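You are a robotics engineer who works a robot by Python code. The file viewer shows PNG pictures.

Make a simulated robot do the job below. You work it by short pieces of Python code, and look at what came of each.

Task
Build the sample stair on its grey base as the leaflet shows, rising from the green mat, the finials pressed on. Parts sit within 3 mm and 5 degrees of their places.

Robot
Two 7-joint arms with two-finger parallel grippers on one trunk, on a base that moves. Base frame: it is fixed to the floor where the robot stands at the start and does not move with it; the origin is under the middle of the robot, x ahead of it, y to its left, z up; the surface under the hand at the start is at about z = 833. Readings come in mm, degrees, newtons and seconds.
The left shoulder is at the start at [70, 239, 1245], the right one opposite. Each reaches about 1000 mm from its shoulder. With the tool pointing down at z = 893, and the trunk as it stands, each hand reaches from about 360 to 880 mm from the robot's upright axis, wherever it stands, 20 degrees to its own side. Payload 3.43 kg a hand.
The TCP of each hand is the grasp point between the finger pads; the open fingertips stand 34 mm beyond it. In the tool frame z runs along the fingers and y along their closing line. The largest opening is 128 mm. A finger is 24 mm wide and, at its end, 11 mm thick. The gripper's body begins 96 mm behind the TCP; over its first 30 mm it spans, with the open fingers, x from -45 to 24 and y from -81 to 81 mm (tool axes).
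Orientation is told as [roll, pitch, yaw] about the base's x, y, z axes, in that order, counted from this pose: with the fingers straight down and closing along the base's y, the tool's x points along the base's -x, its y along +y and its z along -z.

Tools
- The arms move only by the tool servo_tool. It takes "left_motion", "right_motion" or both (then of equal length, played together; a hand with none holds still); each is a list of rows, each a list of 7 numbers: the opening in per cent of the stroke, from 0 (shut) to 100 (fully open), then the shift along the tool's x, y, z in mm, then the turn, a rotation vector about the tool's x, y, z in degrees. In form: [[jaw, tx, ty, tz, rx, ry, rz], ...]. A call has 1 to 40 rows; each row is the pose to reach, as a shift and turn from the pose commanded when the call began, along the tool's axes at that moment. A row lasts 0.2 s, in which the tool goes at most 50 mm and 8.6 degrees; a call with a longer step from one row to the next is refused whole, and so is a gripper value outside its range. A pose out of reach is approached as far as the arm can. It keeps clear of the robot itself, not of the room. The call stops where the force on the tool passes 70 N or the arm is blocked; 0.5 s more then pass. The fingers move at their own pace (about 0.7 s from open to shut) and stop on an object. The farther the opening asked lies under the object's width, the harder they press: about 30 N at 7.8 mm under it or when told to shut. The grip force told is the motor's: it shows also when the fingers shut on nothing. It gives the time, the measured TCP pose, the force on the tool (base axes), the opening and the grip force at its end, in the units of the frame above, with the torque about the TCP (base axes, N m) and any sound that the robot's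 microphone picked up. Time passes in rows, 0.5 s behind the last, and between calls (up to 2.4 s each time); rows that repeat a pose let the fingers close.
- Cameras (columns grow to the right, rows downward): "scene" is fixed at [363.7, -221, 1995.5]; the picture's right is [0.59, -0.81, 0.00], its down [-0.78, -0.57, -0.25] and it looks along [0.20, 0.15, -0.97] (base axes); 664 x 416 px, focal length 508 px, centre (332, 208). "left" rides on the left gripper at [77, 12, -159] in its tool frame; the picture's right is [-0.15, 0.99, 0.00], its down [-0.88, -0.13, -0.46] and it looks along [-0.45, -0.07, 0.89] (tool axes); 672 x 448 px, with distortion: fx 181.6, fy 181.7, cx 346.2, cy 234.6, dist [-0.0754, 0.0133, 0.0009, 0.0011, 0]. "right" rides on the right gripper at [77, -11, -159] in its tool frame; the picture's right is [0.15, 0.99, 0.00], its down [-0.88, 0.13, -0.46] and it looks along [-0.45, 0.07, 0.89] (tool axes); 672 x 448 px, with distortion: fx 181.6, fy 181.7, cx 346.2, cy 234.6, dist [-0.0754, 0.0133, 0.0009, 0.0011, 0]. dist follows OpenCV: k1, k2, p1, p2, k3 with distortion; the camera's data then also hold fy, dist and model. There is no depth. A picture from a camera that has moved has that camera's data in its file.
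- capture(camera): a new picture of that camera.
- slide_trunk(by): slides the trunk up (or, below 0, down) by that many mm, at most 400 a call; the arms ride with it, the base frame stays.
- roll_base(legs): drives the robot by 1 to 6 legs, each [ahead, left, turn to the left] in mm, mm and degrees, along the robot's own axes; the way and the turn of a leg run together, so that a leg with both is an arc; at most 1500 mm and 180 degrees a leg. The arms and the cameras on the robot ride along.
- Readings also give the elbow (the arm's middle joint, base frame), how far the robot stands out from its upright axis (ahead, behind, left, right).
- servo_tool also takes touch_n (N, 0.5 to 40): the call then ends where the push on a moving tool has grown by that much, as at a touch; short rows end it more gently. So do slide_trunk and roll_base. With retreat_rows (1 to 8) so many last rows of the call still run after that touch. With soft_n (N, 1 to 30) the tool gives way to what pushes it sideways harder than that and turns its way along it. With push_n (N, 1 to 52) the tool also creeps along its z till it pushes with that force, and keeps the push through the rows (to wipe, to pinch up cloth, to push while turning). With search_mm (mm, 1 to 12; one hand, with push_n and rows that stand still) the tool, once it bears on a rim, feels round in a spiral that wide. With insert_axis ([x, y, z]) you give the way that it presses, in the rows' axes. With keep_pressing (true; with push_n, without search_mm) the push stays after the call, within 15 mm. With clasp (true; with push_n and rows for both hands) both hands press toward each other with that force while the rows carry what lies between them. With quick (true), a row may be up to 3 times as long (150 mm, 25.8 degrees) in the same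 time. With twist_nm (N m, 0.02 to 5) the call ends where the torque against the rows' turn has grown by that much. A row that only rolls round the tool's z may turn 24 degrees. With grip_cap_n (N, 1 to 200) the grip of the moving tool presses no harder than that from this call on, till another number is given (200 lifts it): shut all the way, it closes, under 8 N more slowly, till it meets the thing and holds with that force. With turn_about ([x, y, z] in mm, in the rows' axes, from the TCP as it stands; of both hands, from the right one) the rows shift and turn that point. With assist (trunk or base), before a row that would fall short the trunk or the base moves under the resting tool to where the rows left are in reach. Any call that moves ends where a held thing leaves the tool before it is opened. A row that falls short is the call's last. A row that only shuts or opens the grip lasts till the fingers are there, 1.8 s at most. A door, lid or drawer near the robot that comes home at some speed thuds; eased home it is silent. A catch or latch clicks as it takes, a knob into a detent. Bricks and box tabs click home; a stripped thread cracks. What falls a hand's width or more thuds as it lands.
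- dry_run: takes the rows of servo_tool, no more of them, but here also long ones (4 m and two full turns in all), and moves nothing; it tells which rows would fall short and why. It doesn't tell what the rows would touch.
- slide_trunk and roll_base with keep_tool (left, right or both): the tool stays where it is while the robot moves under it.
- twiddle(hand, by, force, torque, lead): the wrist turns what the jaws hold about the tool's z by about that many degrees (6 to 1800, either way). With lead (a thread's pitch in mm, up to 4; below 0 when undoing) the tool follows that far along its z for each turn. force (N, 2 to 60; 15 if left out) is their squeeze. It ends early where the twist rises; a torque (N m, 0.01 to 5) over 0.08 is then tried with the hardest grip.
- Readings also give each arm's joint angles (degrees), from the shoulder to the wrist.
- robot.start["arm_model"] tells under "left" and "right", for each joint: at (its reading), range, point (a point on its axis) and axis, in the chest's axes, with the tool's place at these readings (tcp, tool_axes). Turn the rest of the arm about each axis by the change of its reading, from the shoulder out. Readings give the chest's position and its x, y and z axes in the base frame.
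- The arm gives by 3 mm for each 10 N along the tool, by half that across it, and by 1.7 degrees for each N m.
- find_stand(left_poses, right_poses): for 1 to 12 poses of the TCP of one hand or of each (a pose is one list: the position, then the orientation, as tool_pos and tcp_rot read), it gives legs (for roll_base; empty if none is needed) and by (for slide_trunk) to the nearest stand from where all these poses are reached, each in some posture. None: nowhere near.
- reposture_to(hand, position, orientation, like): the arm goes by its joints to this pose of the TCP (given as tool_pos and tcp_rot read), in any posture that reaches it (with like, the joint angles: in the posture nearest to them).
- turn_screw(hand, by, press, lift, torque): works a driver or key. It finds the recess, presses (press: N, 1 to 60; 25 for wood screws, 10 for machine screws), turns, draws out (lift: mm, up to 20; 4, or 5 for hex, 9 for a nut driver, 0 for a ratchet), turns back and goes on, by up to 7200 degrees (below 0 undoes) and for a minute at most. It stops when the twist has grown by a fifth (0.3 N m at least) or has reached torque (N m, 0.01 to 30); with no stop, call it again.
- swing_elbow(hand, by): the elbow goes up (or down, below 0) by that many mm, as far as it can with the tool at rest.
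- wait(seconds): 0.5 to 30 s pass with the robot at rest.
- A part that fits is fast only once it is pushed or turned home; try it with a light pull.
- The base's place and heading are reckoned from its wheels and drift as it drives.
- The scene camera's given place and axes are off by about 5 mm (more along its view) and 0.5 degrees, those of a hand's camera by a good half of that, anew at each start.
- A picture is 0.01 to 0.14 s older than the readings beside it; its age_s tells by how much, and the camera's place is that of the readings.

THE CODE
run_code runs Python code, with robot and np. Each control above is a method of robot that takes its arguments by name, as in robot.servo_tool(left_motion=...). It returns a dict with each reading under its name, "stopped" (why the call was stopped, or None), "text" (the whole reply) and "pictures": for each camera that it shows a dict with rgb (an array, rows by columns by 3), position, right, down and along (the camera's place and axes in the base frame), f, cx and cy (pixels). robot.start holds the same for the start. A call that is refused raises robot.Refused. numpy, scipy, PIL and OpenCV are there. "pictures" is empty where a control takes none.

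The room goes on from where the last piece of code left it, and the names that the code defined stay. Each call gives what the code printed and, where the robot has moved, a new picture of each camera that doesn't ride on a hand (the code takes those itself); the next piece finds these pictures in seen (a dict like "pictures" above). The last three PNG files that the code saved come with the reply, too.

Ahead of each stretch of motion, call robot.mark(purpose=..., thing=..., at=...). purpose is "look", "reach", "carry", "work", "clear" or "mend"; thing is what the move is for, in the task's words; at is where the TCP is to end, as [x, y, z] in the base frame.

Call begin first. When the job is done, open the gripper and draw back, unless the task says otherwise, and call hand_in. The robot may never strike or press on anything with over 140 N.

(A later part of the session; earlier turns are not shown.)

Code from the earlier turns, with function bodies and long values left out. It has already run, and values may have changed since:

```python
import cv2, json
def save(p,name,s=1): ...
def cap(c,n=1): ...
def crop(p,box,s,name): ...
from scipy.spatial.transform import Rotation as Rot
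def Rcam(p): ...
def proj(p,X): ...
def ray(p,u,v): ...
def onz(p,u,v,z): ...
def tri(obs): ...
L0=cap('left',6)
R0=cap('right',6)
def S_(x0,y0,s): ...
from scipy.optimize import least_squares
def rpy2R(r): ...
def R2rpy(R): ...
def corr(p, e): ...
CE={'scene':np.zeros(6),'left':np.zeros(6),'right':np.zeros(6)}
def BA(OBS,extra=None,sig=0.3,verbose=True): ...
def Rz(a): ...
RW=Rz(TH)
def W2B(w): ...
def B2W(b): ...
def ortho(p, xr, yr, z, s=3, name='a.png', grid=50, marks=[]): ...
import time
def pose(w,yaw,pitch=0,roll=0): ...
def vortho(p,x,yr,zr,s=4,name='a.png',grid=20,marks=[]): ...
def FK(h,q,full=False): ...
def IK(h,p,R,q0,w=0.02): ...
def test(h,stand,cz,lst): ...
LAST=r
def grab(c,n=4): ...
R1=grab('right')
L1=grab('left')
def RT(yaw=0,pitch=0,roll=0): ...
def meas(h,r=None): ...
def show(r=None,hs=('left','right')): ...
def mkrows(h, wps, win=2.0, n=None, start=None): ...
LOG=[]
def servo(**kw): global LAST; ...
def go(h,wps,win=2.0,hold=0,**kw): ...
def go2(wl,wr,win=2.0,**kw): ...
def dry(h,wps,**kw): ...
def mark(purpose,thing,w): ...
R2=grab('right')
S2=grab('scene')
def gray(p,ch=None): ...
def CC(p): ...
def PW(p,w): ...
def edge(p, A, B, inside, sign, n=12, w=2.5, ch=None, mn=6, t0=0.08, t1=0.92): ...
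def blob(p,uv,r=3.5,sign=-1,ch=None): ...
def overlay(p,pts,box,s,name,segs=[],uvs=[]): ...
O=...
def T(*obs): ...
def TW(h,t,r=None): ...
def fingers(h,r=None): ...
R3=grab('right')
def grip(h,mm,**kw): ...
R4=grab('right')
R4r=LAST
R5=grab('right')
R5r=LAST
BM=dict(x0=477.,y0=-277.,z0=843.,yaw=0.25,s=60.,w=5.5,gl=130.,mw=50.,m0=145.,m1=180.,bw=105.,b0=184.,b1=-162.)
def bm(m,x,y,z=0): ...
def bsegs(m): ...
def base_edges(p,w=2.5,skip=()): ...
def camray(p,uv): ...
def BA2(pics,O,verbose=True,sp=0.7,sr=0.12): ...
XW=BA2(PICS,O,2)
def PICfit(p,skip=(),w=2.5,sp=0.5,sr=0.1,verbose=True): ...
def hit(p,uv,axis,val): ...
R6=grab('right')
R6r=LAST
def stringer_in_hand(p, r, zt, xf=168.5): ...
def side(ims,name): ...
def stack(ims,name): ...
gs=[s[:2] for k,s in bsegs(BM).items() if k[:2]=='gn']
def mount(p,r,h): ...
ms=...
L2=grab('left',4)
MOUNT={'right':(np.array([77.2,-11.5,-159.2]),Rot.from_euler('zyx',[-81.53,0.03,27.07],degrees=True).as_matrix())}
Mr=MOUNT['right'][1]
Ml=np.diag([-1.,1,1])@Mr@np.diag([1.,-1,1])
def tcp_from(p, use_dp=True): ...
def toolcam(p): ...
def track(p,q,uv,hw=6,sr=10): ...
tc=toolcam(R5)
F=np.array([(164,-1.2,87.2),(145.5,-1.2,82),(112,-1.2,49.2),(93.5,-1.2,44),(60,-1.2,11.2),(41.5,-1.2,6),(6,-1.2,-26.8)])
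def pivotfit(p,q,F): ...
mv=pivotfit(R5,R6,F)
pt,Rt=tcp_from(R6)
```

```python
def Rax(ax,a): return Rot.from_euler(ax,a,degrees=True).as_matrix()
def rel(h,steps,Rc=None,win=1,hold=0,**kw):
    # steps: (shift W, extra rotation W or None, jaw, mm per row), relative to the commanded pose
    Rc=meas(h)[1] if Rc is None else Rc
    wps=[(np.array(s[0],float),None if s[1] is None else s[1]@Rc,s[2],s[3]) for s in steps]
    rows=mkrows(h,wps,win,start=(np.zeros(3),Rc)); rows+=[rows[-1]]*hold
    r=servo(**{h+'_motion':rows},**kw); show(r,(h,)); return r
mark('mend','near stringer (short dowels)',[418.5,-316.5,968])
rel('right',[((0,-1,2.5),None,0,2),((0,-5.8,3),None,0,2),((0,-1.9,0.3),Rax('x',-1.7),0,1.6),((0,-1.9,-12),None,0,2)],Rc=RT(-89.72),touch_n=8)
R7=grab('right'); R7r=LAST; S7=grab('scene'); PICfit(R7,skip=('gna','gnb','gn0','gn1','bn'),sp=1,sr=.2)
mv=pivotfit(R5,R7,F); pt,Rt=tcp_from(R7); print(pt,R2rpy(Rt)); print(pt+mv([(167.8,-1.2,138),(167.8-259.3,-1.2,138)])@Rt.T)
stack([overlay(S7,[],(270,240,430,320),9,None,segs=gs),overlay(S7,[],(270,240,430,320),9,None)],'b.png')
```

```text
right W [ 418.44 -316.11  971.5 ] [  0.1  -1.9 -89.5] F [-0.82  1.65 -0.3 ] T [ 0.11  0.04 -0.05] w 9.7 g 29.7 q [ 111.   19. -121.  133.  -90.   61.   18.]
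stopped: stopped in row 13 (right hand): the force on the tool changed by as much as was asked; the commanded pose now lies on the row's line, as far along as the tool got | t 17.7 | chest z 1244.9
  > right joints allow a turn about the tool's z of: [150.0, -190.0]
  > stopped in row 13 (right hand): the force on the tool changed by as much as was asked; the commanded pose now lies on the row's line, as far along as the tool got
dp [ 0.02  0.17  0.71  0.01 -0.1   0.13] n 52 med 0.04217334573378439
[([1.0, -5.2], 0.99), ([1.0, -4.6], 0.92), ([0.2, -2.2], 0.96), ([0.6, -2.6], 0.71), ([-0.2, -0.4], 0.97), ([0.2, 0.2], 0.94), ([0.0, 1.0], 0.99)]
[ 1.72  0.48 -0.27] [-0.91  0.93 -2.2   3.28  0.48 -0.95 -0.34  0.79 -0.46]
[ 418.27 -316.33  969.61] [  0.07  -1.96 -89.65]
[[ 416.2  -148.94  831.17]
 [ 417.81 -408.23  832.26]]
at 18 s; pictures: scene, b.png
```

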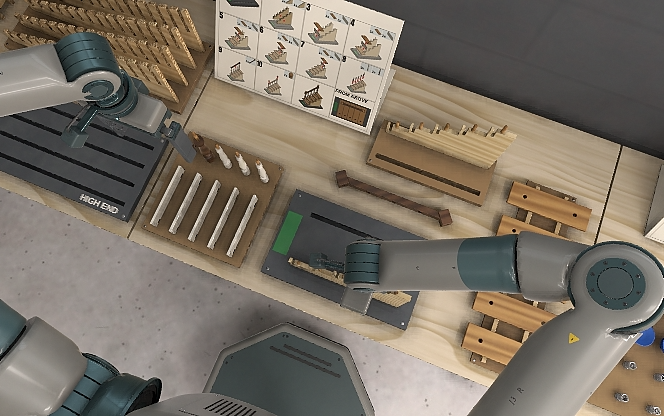

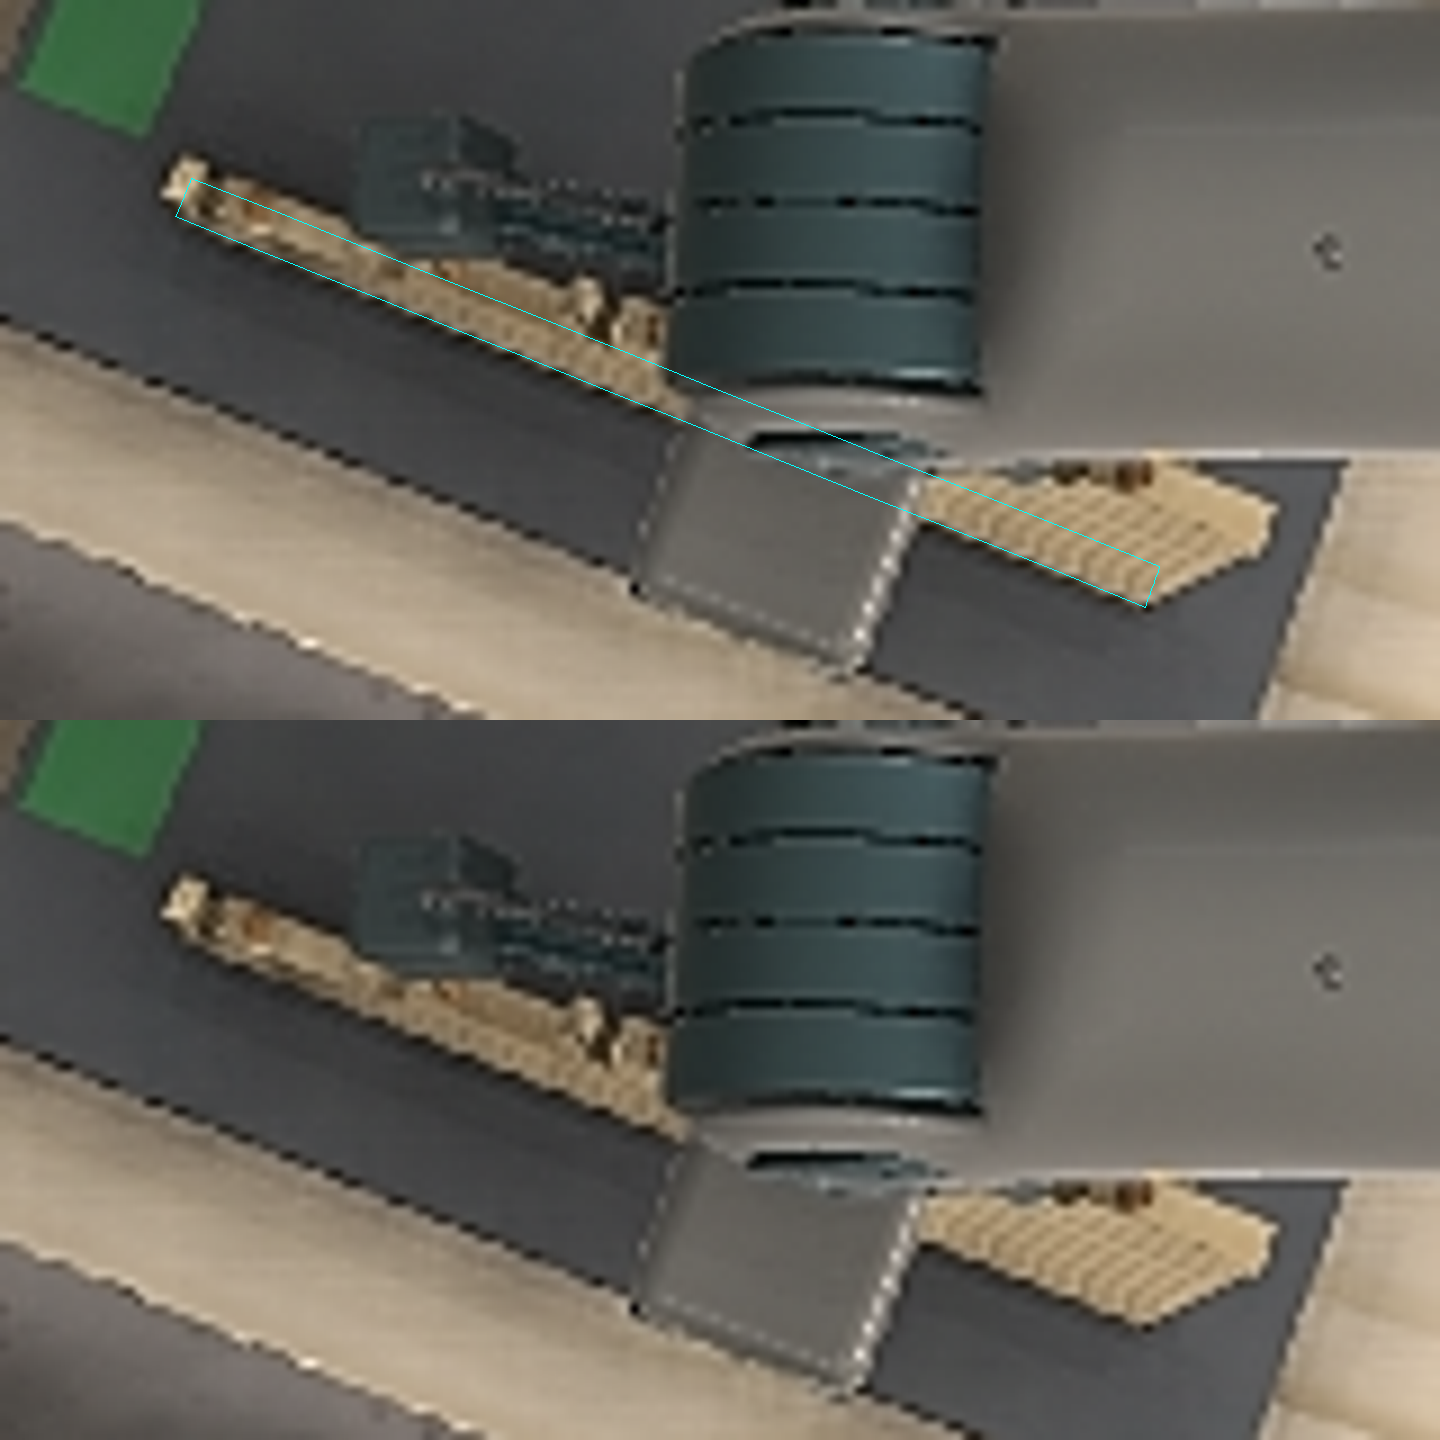

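```python
mark('clear','near stringer (short dowels)',[418.5,-316,1070])
grip('right',30)
R8=grab('right'); 
mark('reach','far stringer (long dowels)',[803.5,-403,966])
p,R=meas('right')
go('right',[(p+[0,0,70],RT(-89.72),30,35),(p+[0,0,105],None,34,35),([520,-335,1085],None,34,45),([803.3,-403,1075],None,34,45)])
R9=grab('right'); S9=grab('scene'); save(R9,'a.png',2)
```

```text
right W [ 417.91 -317.41  968.8 ] [  0.1  -1.9 -89.5] F [ 0.17  0.68 -0.7 ] T [-0.04 -0.01  0.04] w 29.9 g 0.1 q [ 111.   19. -121.  133.  -90.   61.   18.]
stopped: None | t 18.3 | chest z 1245.0
  > right joints allow a turn about the tool's z of: [150.0, -190.0]
right W [ 802.86 -403.47 1074.6 ] [ -0.2   0.  -89.5] F [0.34 0.12 0.3 ] T [-0.03  0.01 -0.05] w 34.0 g 0.1 q [ 103.   14. -112.   49.  -68.   85.  -59.]
stopped: None | t 21.9 | chest z 1246.4
  > right joints allow a turn about the tool's z of: [240.0, -110.0]
at 22 s; pictures: scene, a.png
```

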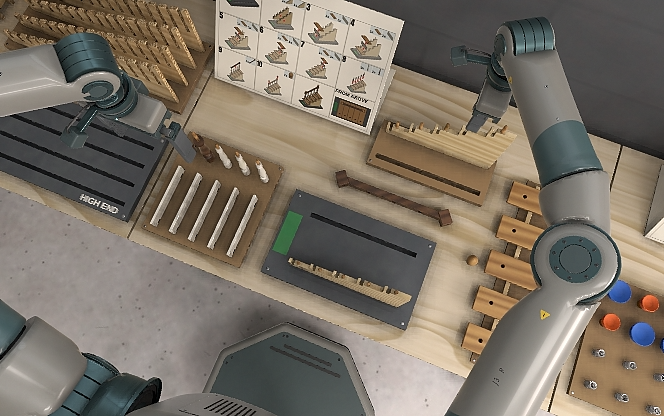

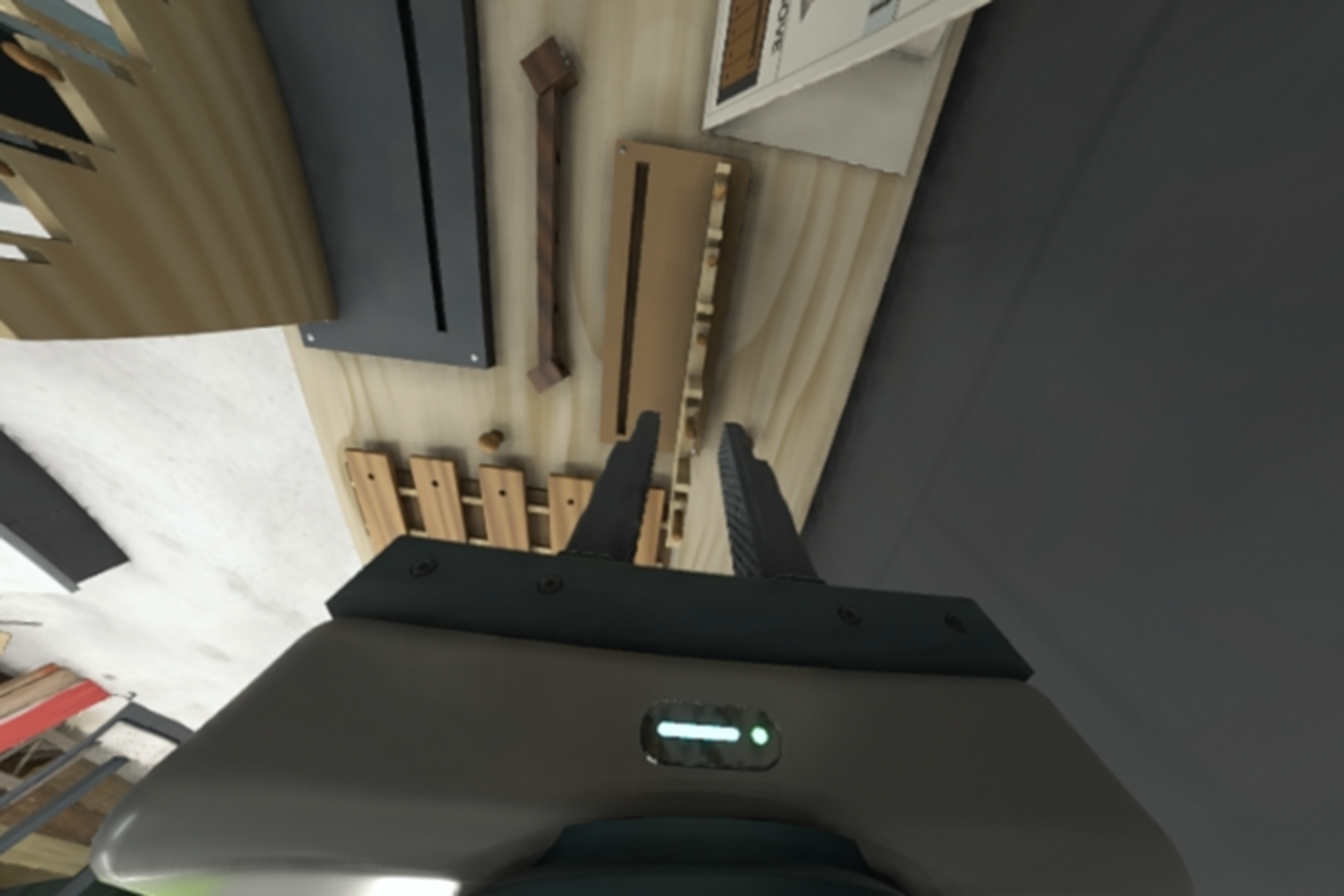

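```python
def thit(p,uv,axis,val):
    q=toolcam(p); d=ray(q,*uv); o=q['position']; return o+d*(val-o[axis])/d[axis]
def tedge(p,A,B,inside,sign,**kw):
    # edge search with points given in the tool frame
    q=dict(toolcam(p)); q['cam']='none'; q.pop('dp',None)
    return edge(q,B2W(A),B2W(B),B2W(inside),sign,**kw)
CE['none']=np.zeros(6)
def str_hand(p,zt,xf,y=0,ks=(0,1,2),front=True):
    out=[]
    for k in ks:
        z=zt-38*k; x0=xf-52*k
        uv=tedge(p,(x0-30,y+4,z),(x0-46,y+4,z),(0,-1,0),1,n=5,w=3)
        if len(uv): h_=np.mean([thit(p,u,2,z) for u in uv],0); print('right edge',k,h_); out.append(h_)
    if front:
        uv=tedge(p,(xf,y-5,zt),(xf,y+3,zt),(-1,0,0),1,n=3,w=3,t0=.3,t1=.7); print('front',np.mean([thit(p,u,2,zt) for u in uv],0))
    return out
PICfit(R9,skip=('gna','gnb','gn0','gn1','bn','b0','m0','m1','mn','mf')); print(tcp_from(R9)[0],R2rpy(tcp_from(R9)[1]))
str_hand(R5,87.2,168); str_hand(R9,1075-878.3,168.5)
```

```text
dp [-0.15 -0.08 -0.13  0.13 -0.13 -0.  ] n 30 med 0.10436006601893877
[ 801.84 -403.4  1074.41] [ -0.25   0.08 -89.57]
right edge 0 [130.01   4.72  87.2 ]
right edge 1 [78.    4.26 49.2 ]
right edge 2 [26.83  4.27 11.2 ]
front [169.13  -0.95  87.2 ]
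right edge 0 [130.55   6.69 196.7 ]
right edge 1 [ 78.52   6.29 158.7 ]
right edge 2 [ 26.49   6.03 120.7 ]
front [169.04  -0.98 196.7 ]
at 22 s; pictures: none, as the robot has not moved
```

```python
def gov(h,pic,wps,win=2.0,hold=0,**kw):
    # path planned from the pose that a hand picture gives
    rows=mkrows(h,wps,win,start=tcp_from(pic)); rows+=[rows[-1]]*hold
    r=servo(**{h+'_motion':rows},**kw); show(r,(h,)); return r
gov('right',R9,[([803.6,-403.3,1030],RT(-89.7),30,35),([803.6,-403.3,966],None,26,35)])
R10=grab('right'); str_hand(R10,87.7,169)
```

```text
right W [ 805.79 -402.88  965.5 ] [  0.1   0.  -90. ] F [ 0.36 -0.2  -0.6 ] T [-0.01 -0.01  0.01] w 26.1 g 0.1 q [  96.   14. -115.   49.  -70.   76.  -58.]
stopped: None | t 23.5 | chest z 1243.5
  > right joints allow a turn about the tool's z of: [240.0, -110.0]
right edge 0 [130.95   1.27  87.7 ]
right edge 1 [79.    1.18 49.7 ]
right edge 2 [27.08  1.35 11.7 ]
front [168.78  -1.01  87.7 ]
at 23 s; pictures: scene
```

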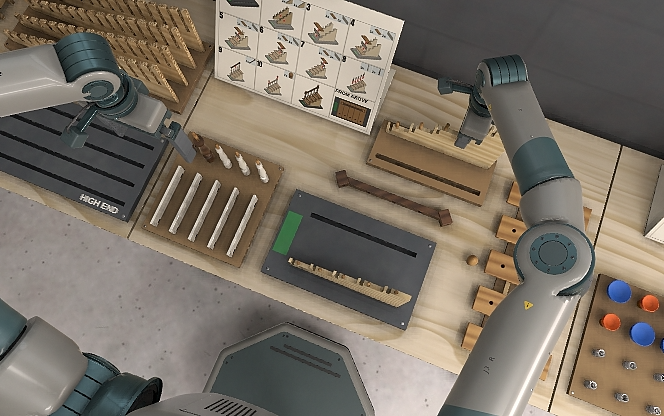

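```python
rel('right',[((-2.8,0,0),Rax('z',0.15),18,2)])
grip('right',0)
R11=grab('right'); str_hand(R11,87.7,169); print(tcp_from(R11)[0],R2rpy(tcp_from(R11)[1]))
```

```text
right W [ 801.33 -402.16  966.  ] [  0.3   0.  -89.6] F [-0.94  0.34  0.3 ] T [ 0.02 -0.01 -0.01] w 17.7 g 0.1 q [  96.   14. -115.   51.  -70.   75.  -57.]
stopped: None | t 24.8 | chest z 1243.5
  > right joints allow a turn about the tool's z of: [240.0, -110.0]
right W [ 801.6  -401.92  966.1 ] [  0.3   0.  -89.6] F [-0.78 -0.22  0.1 ] T [-0.06 -0.05  0.06] w 9.8 g 30.1 q [  96.   14. -115.   51.  -70.   76.  -58.]
stopped: None | t 25.5 | chest z 1243.5
  > right joints allow a turn about the tool's z of: [240.0, -110.0]
right edge 0 [131.01   4.8   87.7 ]
right edge 1 [79.    4.24 49.7 ]
right edge 2 [27.    4.12 11.7 ]
front [169.02  -1.    87.7 ]
[ 802.78 -402.83  965.69] [  0.31  -0.09 -89.69]
at 25 s; pictures: scene
```

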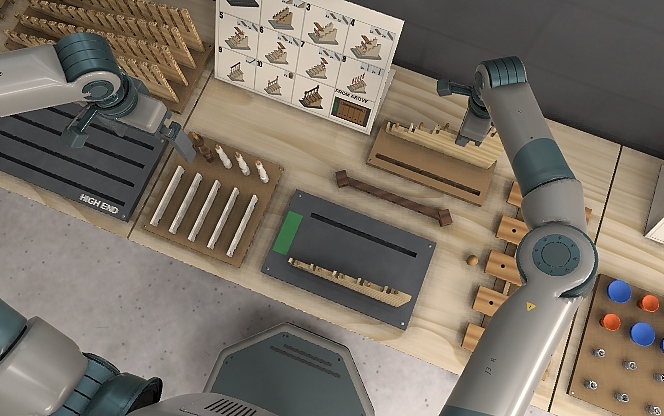

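```python
mark('carry','far stringer (long dowels)',[537,-316,969])
p,R=tcp_from(R11)
Rtilt=Rax('x',1.3)@RT(-89.8)
gov('right',R11,[(p+[0,0,30],None,0,14),(p+[-25,6,54],None,0,30),([565,-325,1016],None,0,42),([537.2,-317,992],Rtilt,0,20)])
R12=grab('right'); S12=grab('scene'); PICfit(R12,skip=('gna','gnb','gn0','gn1','bn','gfa','gfb','gf0','gf1','b1'),sp=.8,sr=.12)
def str_world(p):
    e=str_hand(p,87.7,169); pt,Rt=tcp_from(p); print(pt,R2rpy(Rt))
    c=np.polyfit([x[0] for x in e],[x[1]-5.15 for x in e],1)
    for xx in (169,169-259.3): print('corner',pt+Rt@[xx,np.polyval(c,xx),138])
    print('groove',bm(BM,BM['s'],129.8),bm(BM,BM['s'],-129.8))
str_world(R12)
overlay(R12,[],(200,0,460,300),4,'a.png',segs=[s[:2] for s in bsegs(BM).values()],uvs=np.vstack(list(R12['edges'].values())))
```

```text
right W [ 536.67 -317.66  992.8 ] [ -0.2   1.2 -89.7] F [-0.1   0.02 -2.  ] T [-0.01  0.   -0.01] w 9.8 g 29.4 q [ 110.   24. -118.  114.  -80.   63.   -7.]
stopped: None | t 28.6 | chest z 1243.9
  > right joints allow a turn about the tool's z of: [190.0, -160.0]
dp [-0.04 -0.06 -0.25  0.03 -0.01 -0.01] n 24 med 0.058279234724579326
right edge 0 [131.01   4.86  87.7 ]
right edge 1 [79.    4.26 49.7 ]
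right edge 2 [26.99  4.23 11.7 ]
front [169.03  -1.    87.7 ]
[ 536.6  -317.93  992.06] [ -0.16   1.22 -89.77]
corner [ 535.37 -146.04  857.69]
corner [ 534.83 -405.28  852.18]
groove [ 536.14 -146.13  844.3 ] [ 537.47 -405.72  844.3 ]
at 29 s; pictures: scene, a.png
```

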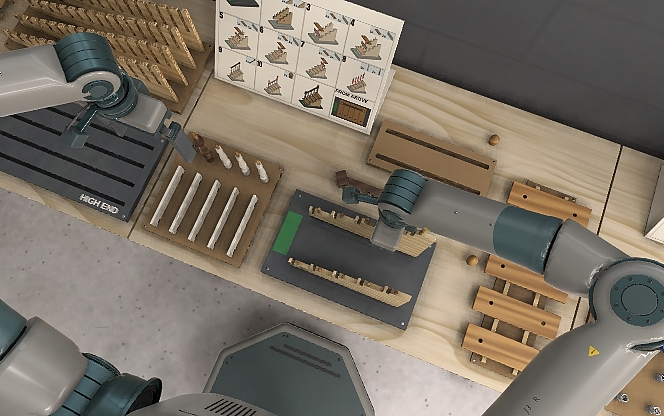

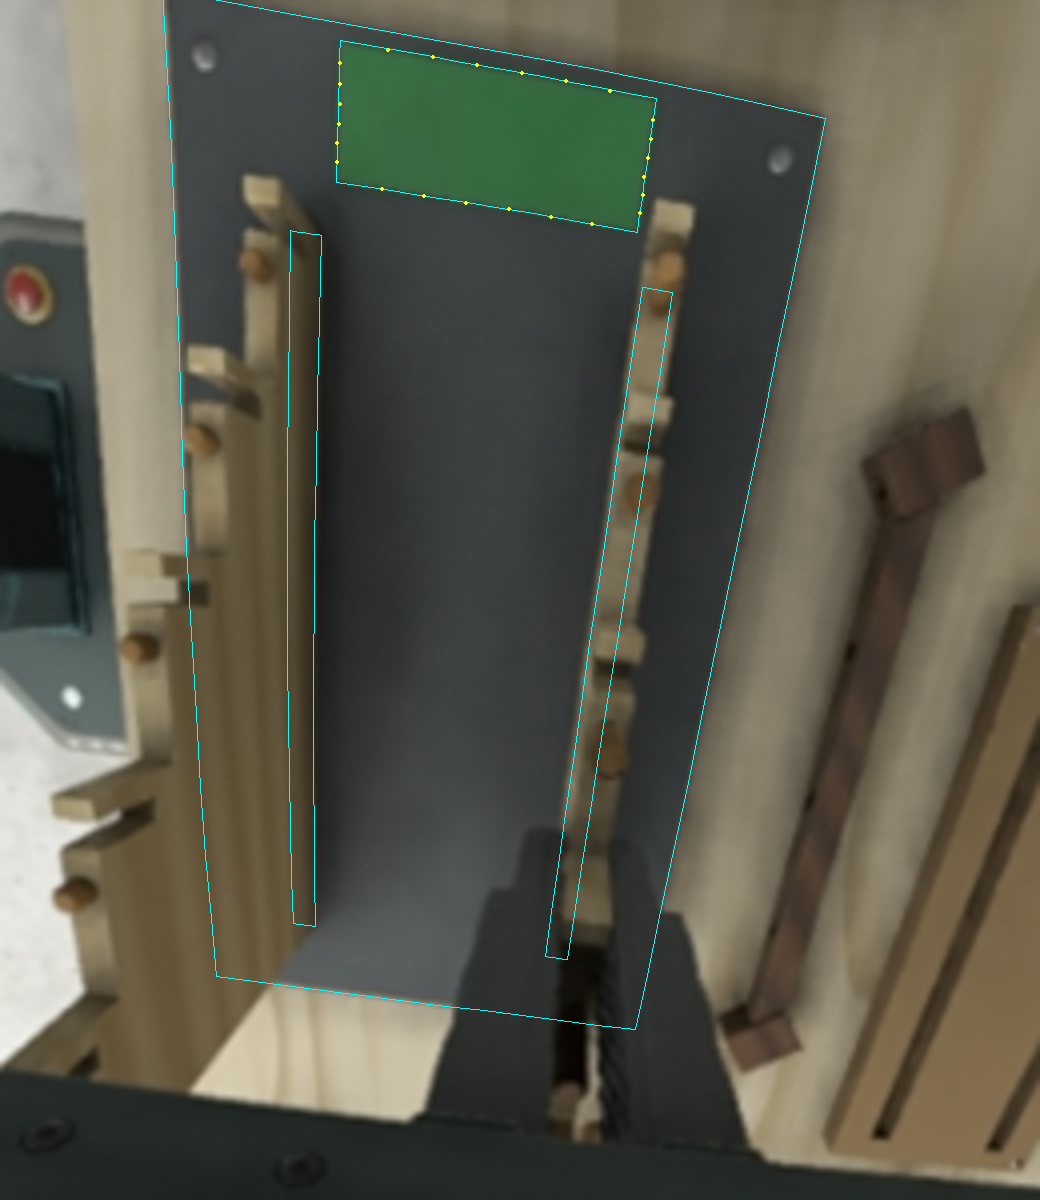

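```python
rel('right',[((1.9,1.5,-4),None,0,3),((1.9,1.5,-11.3),None,0,2.5),((1.9,-1.5,-11.6),None,0,1.5),((1.9,1.3,-14),Rax('x',-1.25),0,1.6),((1.9,1.6,-28),None,0,2.5)],Rc=tcp_from(R12)[1],touch_n=8)
R13=grab('right'); S13=grab('scene'); PICfit(R13,skip=('gna','gnb','gn0','gn1','bn','gfa','gfb','gf0','gf1','b1'),sp=.8,sr=.12); str_world(R13)
```

```text
right W [ 540.56 -314.51  970.8 ] [ -0.3   0.1 -89.6] F [-2.08  1.56 -0.3 ] T [-0.09  0.09  0.02] w 9.8 g 30.0 q [ 108.   22. -120.  113.  -82.   63.   -6.]
stopped: stopped in row 16 (right hand): the force on the tool changed by as much as was asked; the commanded pose now lies on the row's line, as far along as the tool got | t 32.4 | chest z 1243.8
  > right joints allow a turn about the tool's z of: [190.0, -160.0]
  > stopped in row 16 (right hand): the force on the tool changed by as much as was asked; the commanded pose now lies on the row's line, as far along as the tool got
dp [-0.16  0.97  0.12 -0.04 -0.01 -0.02] n 19 med 0.038466363646850354
right edge 0 [131.01   4.83  87.7 ]
right edge 1 [79.    4.24 49.7 ]
right edge 2 [27.    4.12 11.7 ]
front [168.85  -1.01  87.7 ]
[ 539.14 -315.22  969.64] [ -0.33   0.02 -89.68]
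corner [ 537.25 -146.17  831.71]
corner [ 536.95 -405.48  831.62]
groove [ 536.14 -146.13  844.3 ] [ 537.47 -405.72  844.3 ]
at 32 s; pictures: scene
```

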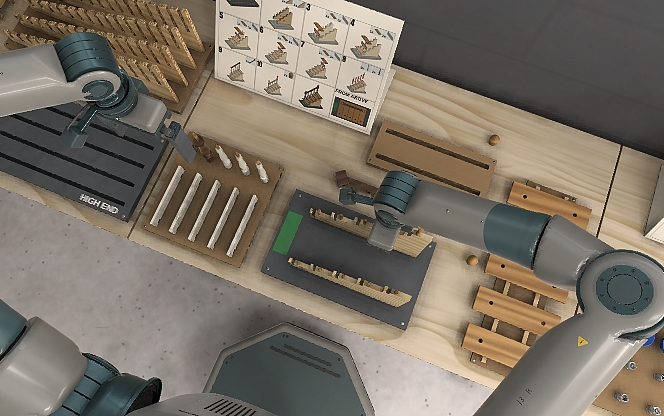

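```python
def hitW(p,uv,z): return hit(p,uv,2,z)
ims=[ortho(p,(350,560),(-50,220),z,3.0,None,grid=20) for p,z in ((S9,875),(L1,875))]
ims2=[ortho(p,(350,560),(-50,220),z,3.0,None,grid=20) for p,z in ((R1,875),(L2,875))]
side(ims,'a.png'); 
crop(R1,(455,115,600,230),9,'b.png')
```

```text
at 32 s; pictures: a.png, b.png
```

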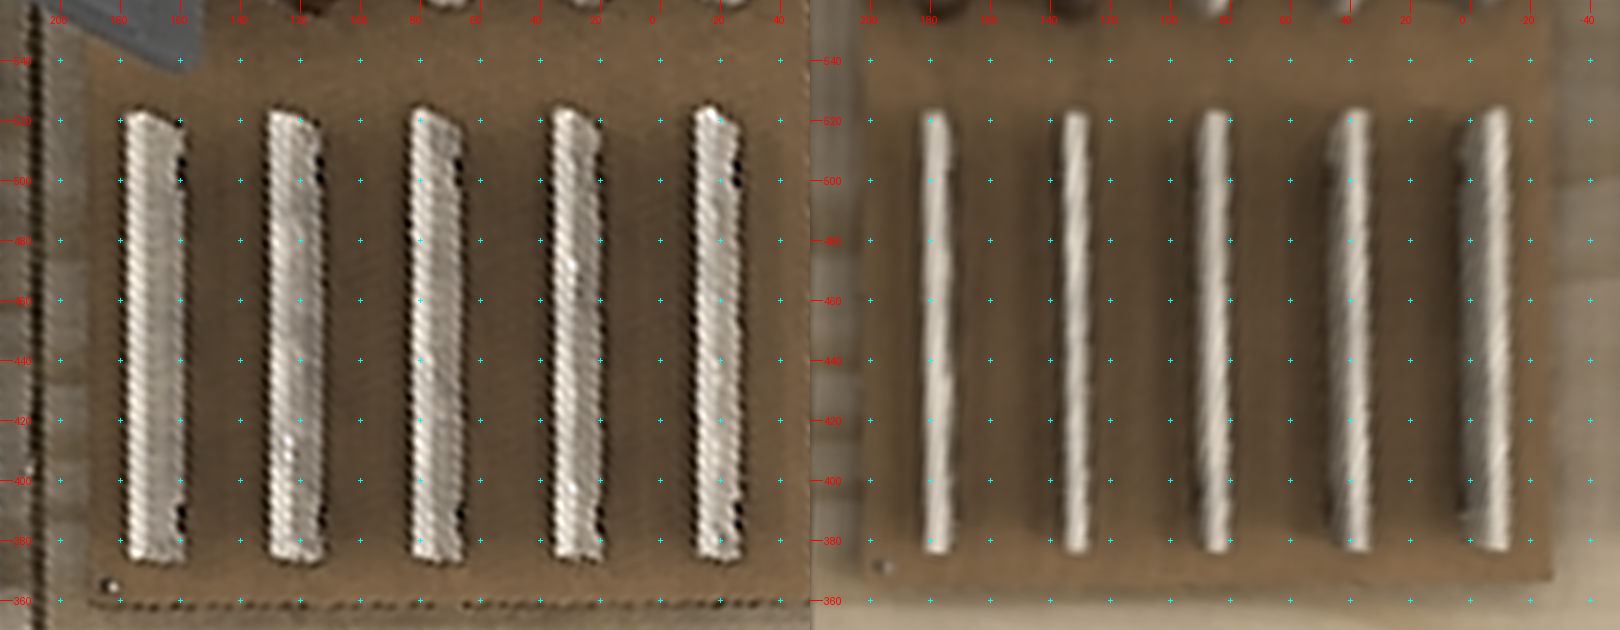

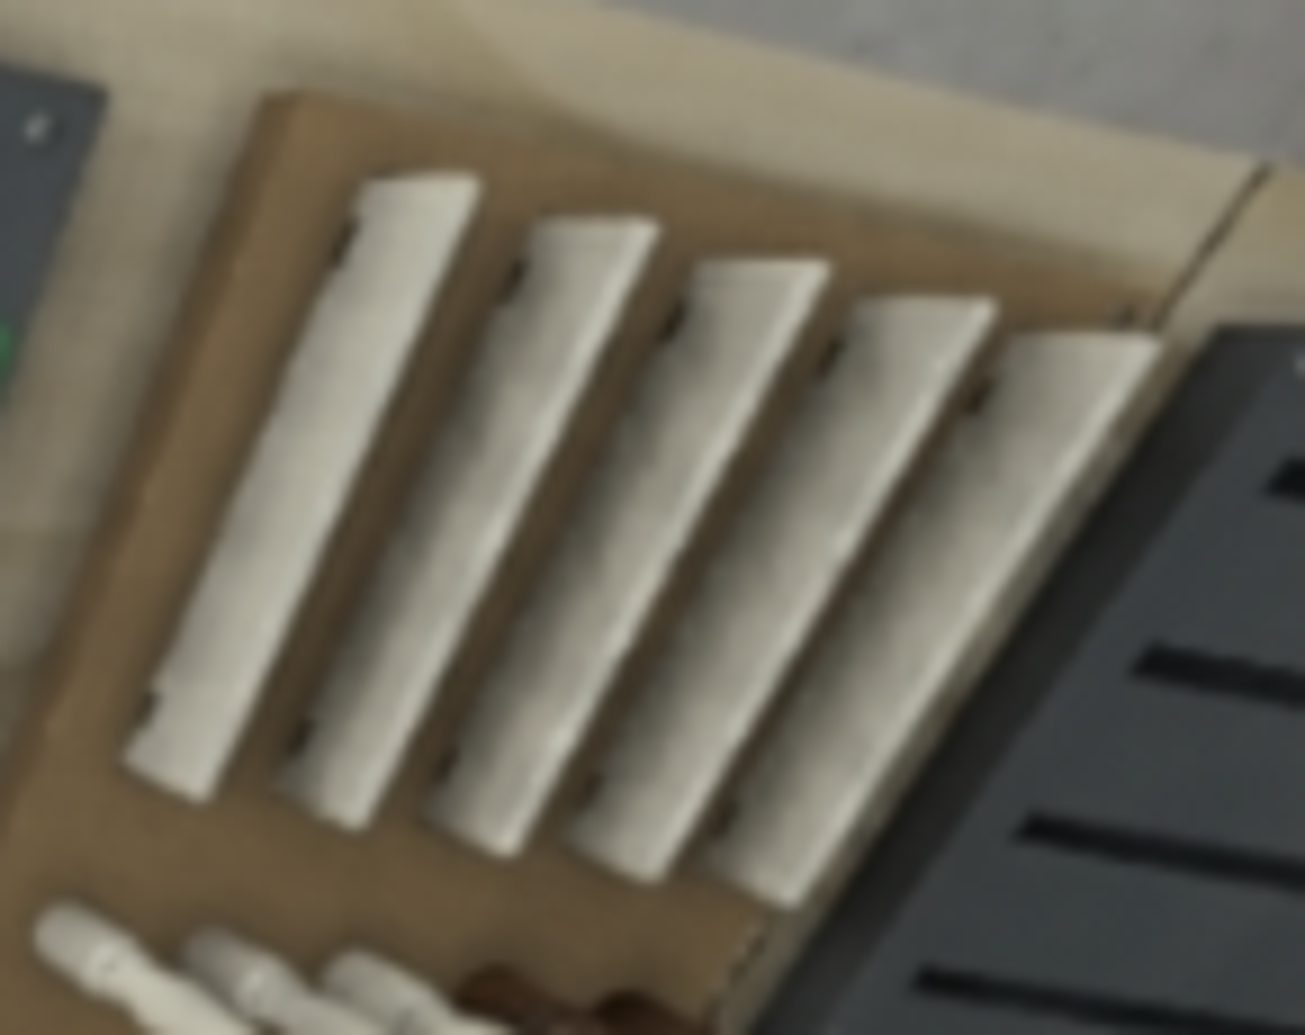

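```python
mark('clear','far stringer (long dowels)',[539,-315,1110])
grip('right',30)
mark('reach','first riser (left hand) and first tread (right hand)',[450.5,-12.6,878])
p,R=meas('right')
wr=[(p+[0,0,70],RT(-89.7),30,35),(p+[0,0,140],None,34,40),([480,-480,1112],None,60,45),([415,-657.5,935],None,70,45)]
wl=[([450.5,-12.6,925],RT(0.3),26,25)]
go2(wl,wr)
L3=grab('left'); R14=grab('right'); S14=grab('scene'); save(L3,'a.png',2); save(R14,'b.png',2)
```

```text
right W [ 539.44 -316.5   970.  ] [ -0.3   0.1 -89.6] F [-0.58  0.56  1.1 ] T [-0.   -0.04 -0.01] w 29.8 g 0.1 q [ 108.   22. -120.  112.  -82.   63.   -6.]
stopped: None | t 33.0 | chest z 1243.9
  > right joints allow a turn about the tool's z of: [190.0, -160.0]
left W [451.98 -13.18 924.5 ] [0.2 0.  0.5] F [ 0.1  -0.02 -0.2 ] T [-0.02 -0.03  0.01] w 25.6 g 0.1 q [-61. 145.  35. 132.  83. -47.  89.]
right W [ 413.17 -657.34  933.7 ] [  0.1   0.2 -89.6] F [0.53 0.07 0.2 ] T [ 0.    0.02 -0.01] w 70.2 g 0.1 q [ 107.   80. -123.  132.  -99.   76.  -37.]
stopped: None | t 37.7 | chest z 1244.6
  > left joints allow a turn about the tool's z of: [260.0, -80.0]
  > right joints allow a turn about the tool's z of: [210.0, -130.0]
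at 38 s; pictures: scene, a.png, b.png
```

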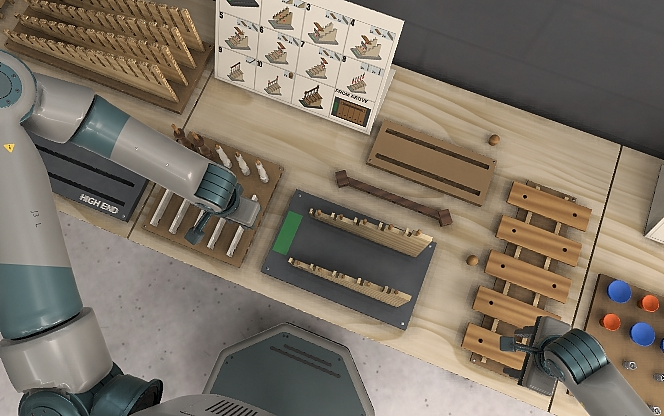

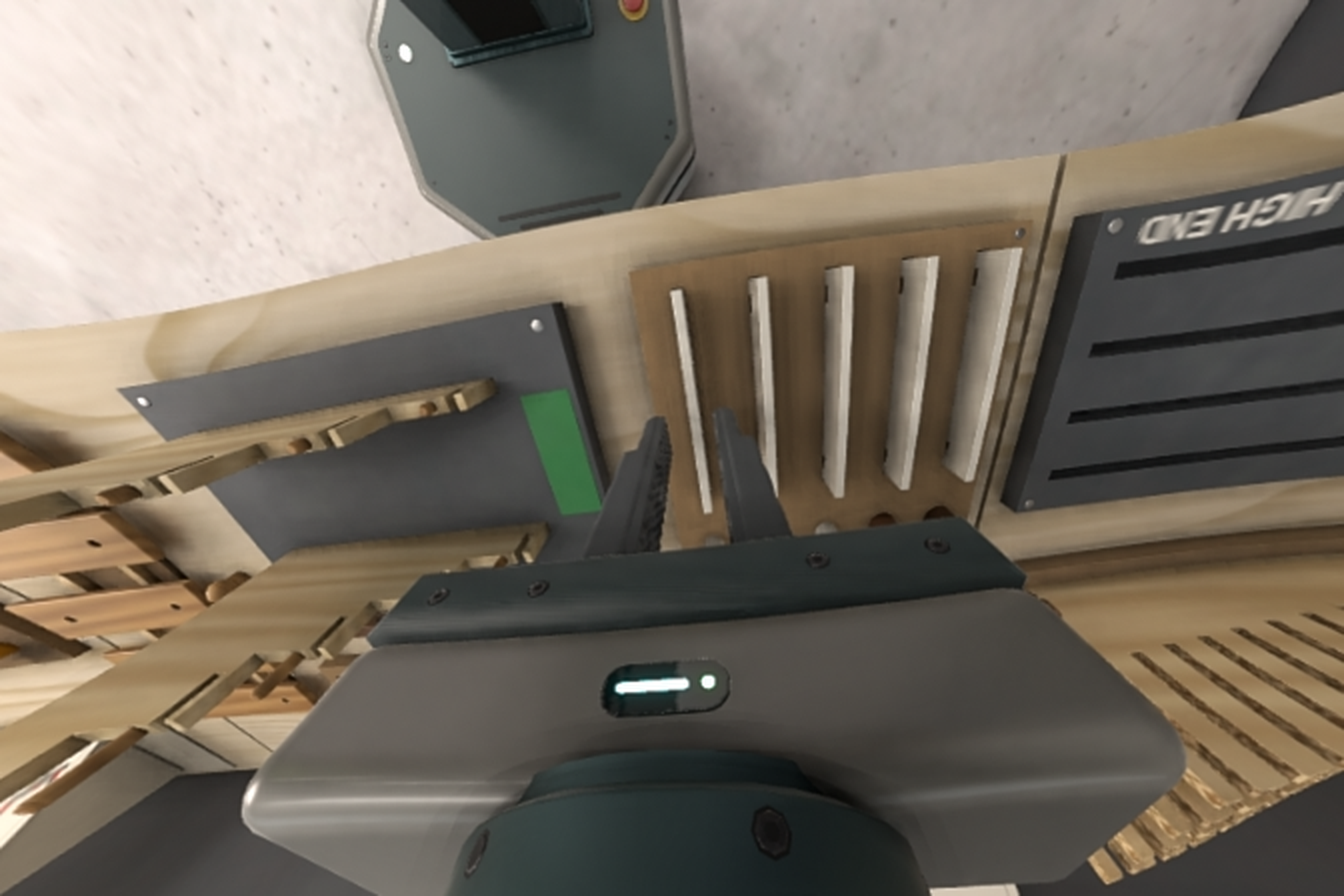

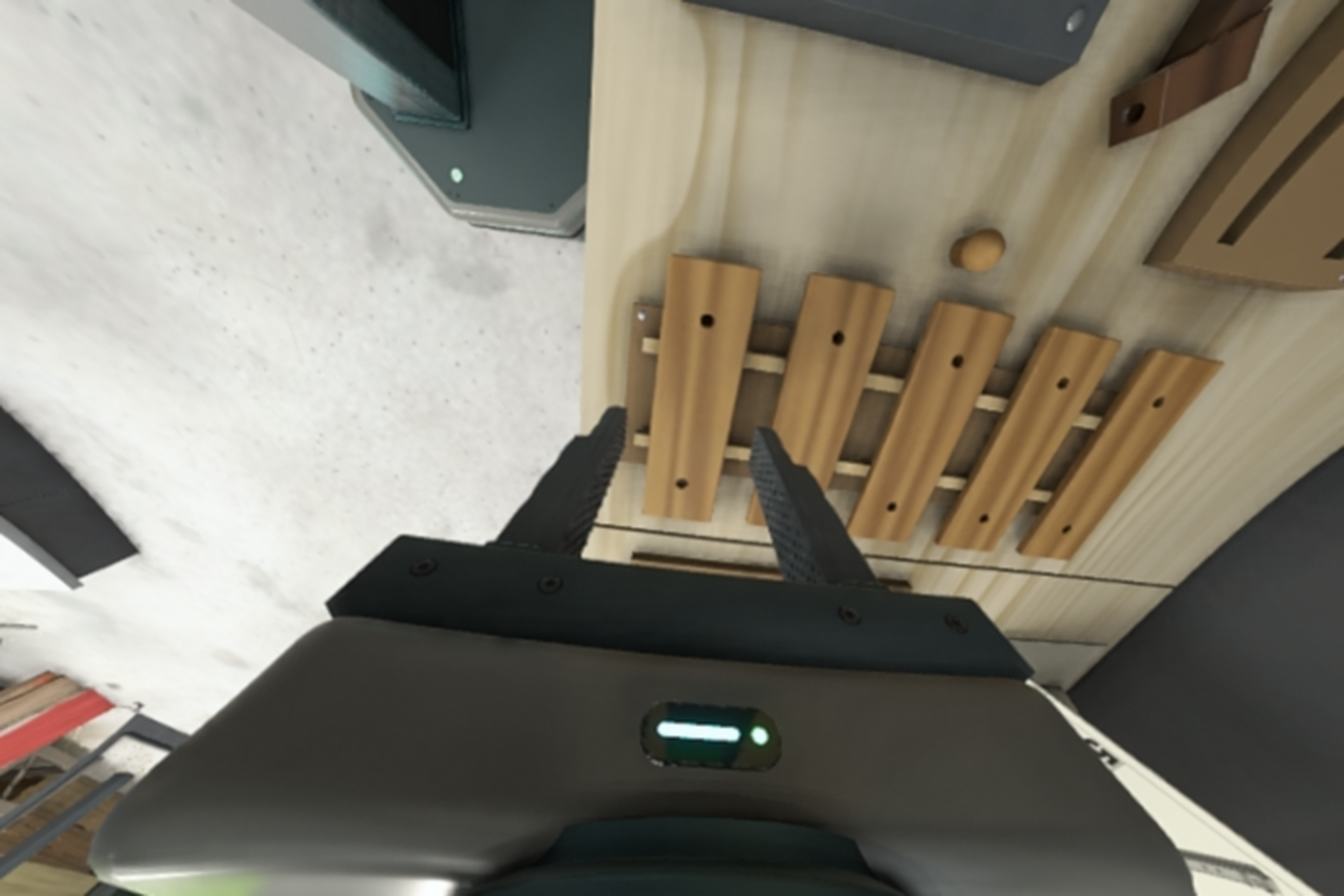

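```python
dry('left',[([450.5,-12.6,878],None,None,45),([450.5,-12.6,915],None,None,45),([477,-156,945],None,None,45),([477,-156,896],None,None,45)])
dry('left',[([450.5,179,925],None,None,45),([450.5,179,878],None,None,45),([450.5,179,935],None,None,45),([477,-364,1100],None,None,45),([477,-364,1048],None,None,45)])
base_edges(L3,2.5,skip=('gna','gnb','gn0','gn1','gfa','gfb','gf0','gf1','bf','b1'))
l3=S_(0,0,2)
def refine(p,uv,r=3.5,sign=-1,ch=None):
    return tuple(blob(p,uv,r,sign,ch)[0])
O['b_nl'].append((L3,*l3(537,325))); O['r_nl'].append((L3,*l3(1019.5,232.5))); O['h_far'].append((L3,*l3(1029,504.5))); O['b_nr'].append((L3,*l3(144,401.5)))
for k in range(1,6):
    for s in 'LR':
        n='t%d%s'%(k,s); O[n].append((R14,*refine(R14,PW(R14,XW[n]),4.5)))
O['t2L'].append((L3,*refine(L3,l3(94,543),4))); O['t3L'].append((L3,*refine(L3,l3(175,607),3.5)))
print([ (o[1],o[2]) for o in (O['t2L'][-1],O['t3L'][-1])],PW(L3,XW['t2L']),PW(L3,XW['t3L']),PW(L3,XW['t3R']),PW(L3,XW['t2R']))
overlay(L3,[XW[k] for k in XW],(0,100,560,380),2.7,'a.png',segs=[s[:2] for s in bsegs(BM).values()],uvs=np.vstack(list(L3['edges'].values())))
```

```text
9 left hand would fall short: row 5, 6, 7, 8, 9 (row 5: joint 1, 2 at its end (1 is at the shoulder); short by 42.0 mm and 0.0 degrees; another posture of the arm reaches the last pose; with assist the robot looks for a place from which the rows are in reach)
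23 left hand would fall short: row 15, 16, 17, 18, 19, 20, 21, 22, 23 (row 15: joint 1, 2 at its end (1 is at the shoulder); short by 14.0 mm and 0.0 degrees; another posture of the arm reaches the last pose; with assist the robot looks for a place from which the rows are in reach)
[(np.float64(47.12693303736588), np.float64(271.82893081761006)), (np.float64(87.89183055975795), np.float64(303.50907715582457))] [ 45.86 271.38] [ 87.22 303.03] [ 33.95 309.69] [-27.33 281.23]
at 38 s; pictures: scene, a.png
```

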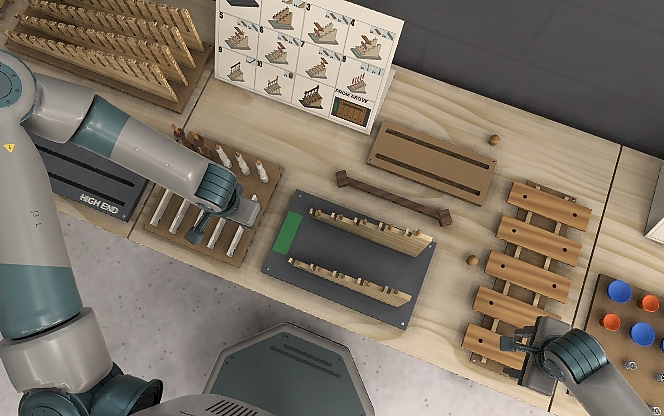

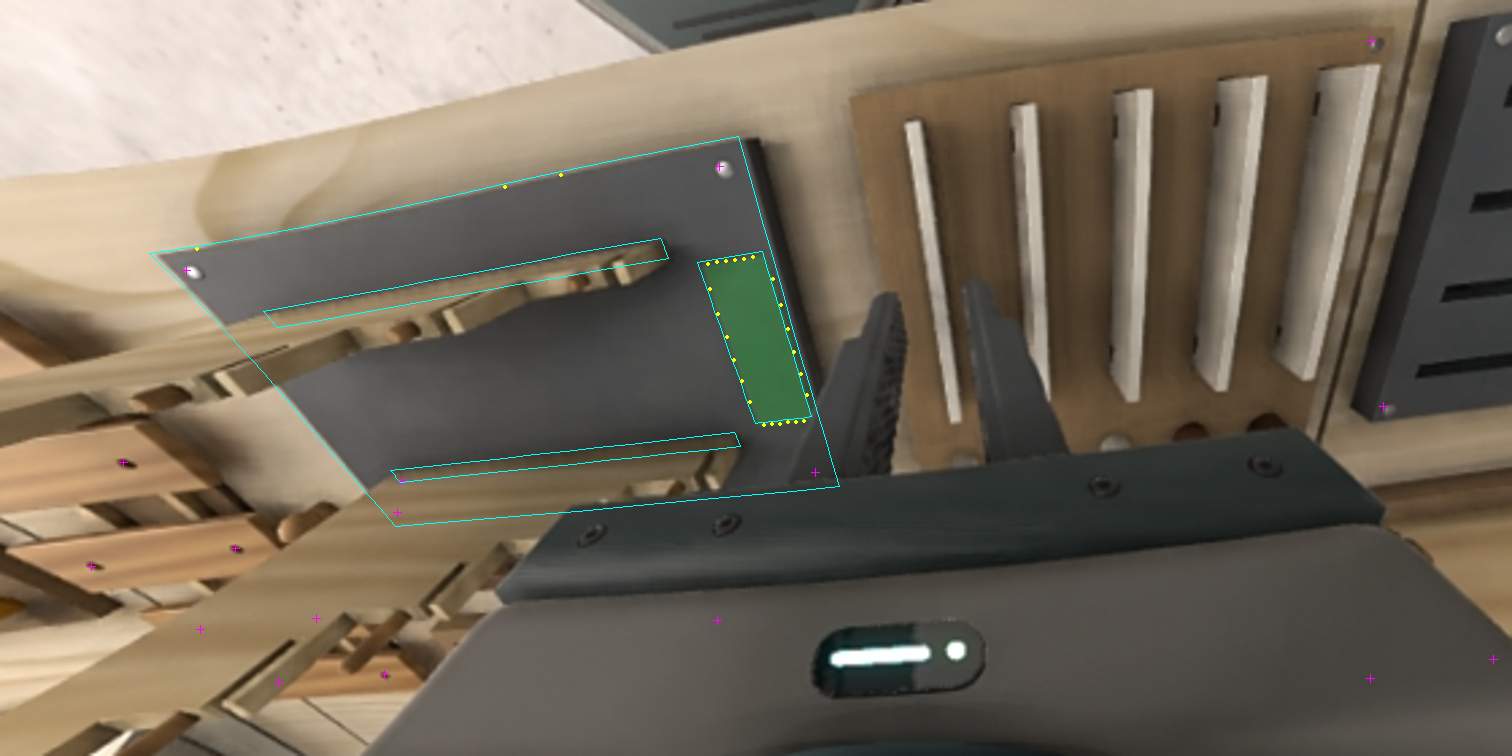

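```python
def test2(h,q,lst,cz=1244.5):
    q=np.array(q,float); out=[]
    for w,R in lst:
        p=np.array(w,float)-[14.5,-242,cz]; R=RT(R) if np.isscalar(R) else R
        q,e=IK(h,p,R,q); print(w,np.round(q),round(e,1),'elbow',np.round(FK(h,q,True)[2][3]+[14.5,-242,cz])); out.append(q)
    return out
Q=test2('left',[105,20,-110,110,95,-75,89],[([477,-156,1130],0),([477,-156,896],0),([450,35,878],0),([450,179,878],0),([477,-364,1048],0),([575,180,930],-90),([575,0,930],-90),([537,-168,980],-90),([537,-376,1160],-90)])
t=time.time(); PICS=[S2,R1,L1,R2,R3,R5,L3,L2]; XW=BA2(PICS,O,sp=.8,sr=.1); print(time.time()-t)
for k in XW: print(k,XW[k])
```

```text
[477, -156, 1130] [ 116.   29. -101.  121.  111.  -80.   88.] 0.0 elbow [ 433.  176. 1411.]
[477, -156, 896] [  93.   26. -114.  121.   81.  -69.   96.] 0.0 elbow [ 478.  158. 1257.]
[450, 35, 878] [  96.   54. -122.  129.   74.  -67.   78.] 0.0 elbow [ 354.  327. 1256.]
[450, 179, 878] [  99.   73. -125.  122.   78.  -67.   51.] 0.0 elbow [ 232.  398. 1252.]
[477, -364, 1048] [ 107.   -0. -103.  102.  105.  -74.   98.] 0.0 elbow [ 491.  -36. 1367.]
[575, 180, 930] [ 101.   61. -119.  103.   91.  -71.  -50.] 0.0 elbow [ 310.  358. 1276.]
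[575, 0, 930] [  99.   44. -116.  109.   90.  -70.  -26.] 0.0 elbow [ 409.  270. 1284.]
[537, -168, 980] [ 102.   25. -110.  112.   95.  -72.   -5.] 0.0 elbow [ 475.  148. 1318.]
[537, -376, 1160] [113.  -1. -96.  86. 113. -86.  -5.] 0.0 elbow [ 476.  -44. 1408.]
{'scene': array([-0.85,  0.06,  3.97, -0.3 , -0.36, -0.37]), 'left': array([-0.21,  1.45, -2.77, -0.04, -0.09, -0.39]), 'right': array([ 0.28, -1.35,  1.77, -0.43,  0.2 , -0.07])}
{'x0': 476.74, 'y0': -276.27, 'z0': 844.57, 'yaw': 0.36, 's': 59.89, 'w': 5.29, 'gl': 129.73, 'mw': 50.03, 'm0': 144.56, 'm1': 179.94, 'bw': 104.63, 'b0': 184.0, 'b1': -164.27}
right [ 449.6  -337.71 1269.5 ] dp [ 0.01 -0.16  0.13  0.01 -0.01 -0.04]
left [ 419.28  138.07 1311.5 ] dp [ 0.95  0.31 -0.13 -0.08  0.04  0.02]
right [ 718.76 -328.97 1257.5 ] dp [-0.06  0.48  0.22 -0.07  0.05  0.01]
right [ 720.2  -326.14 1125.5 ] dp [ 0.18 -0.07  0.08  0.02  0.02  0.01]
right [ 407.21 -241.47 1161.8 ] dp [-0.12  0.25 -0.19 -0.02 -0.01  0.01]
left [ 375.44   -2.58 1084.9 ] dp [-0.61 -0.27  0.08  0.1  -0.02 -0.03]
left [ 419.75  141.15 1310.8 ] dp [-0.23  0.11 -0.06 -0.01 -0.03 -0.02]
right [ 400.73 -581.37 1093.3 ] dp [ 0.02 -0.67 -0.18  0.02 -0.03  0.  ]
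26.23870062828064
b_nl [ 382.33 -105.75  843.72]
b_nr [ 384.32 -429.58  844.62]
b_fl [ 568.04 -104.66  843.63]
b_fr [ 569.64 -428.47  844.47]
r_nl [365.38 201.32 836.71]
h_far [568.56 256.38 843.78]
st_nl [ 712.76 -226.83  839.38]
t1L [ 414.3  -599.12  845.49]
t1R [ 415.34 -718.95  845.59]
t2L [ 500.43 -595.52  845.45]
t2R [ 500.94 -714.05  845.91]
t3L [ 588.56 -594.89  845.52]
t3R [ 588.8  -714.19  846.07]
t4L [ 676.21 -594.26  845.75]
t4R [ 677.03 -713.54  846.05]
t5L [ 764.01 -593.53  845.55]
t5R [ 763.68 -712.64  846.67]
gf_r [ 542.4  -405.49  842.96]
newel1 [574.63 180.11 991.66]
newel2 [574.45 132.54 992.79]
at 38 s; pictures: none, as the robot has not moved
```

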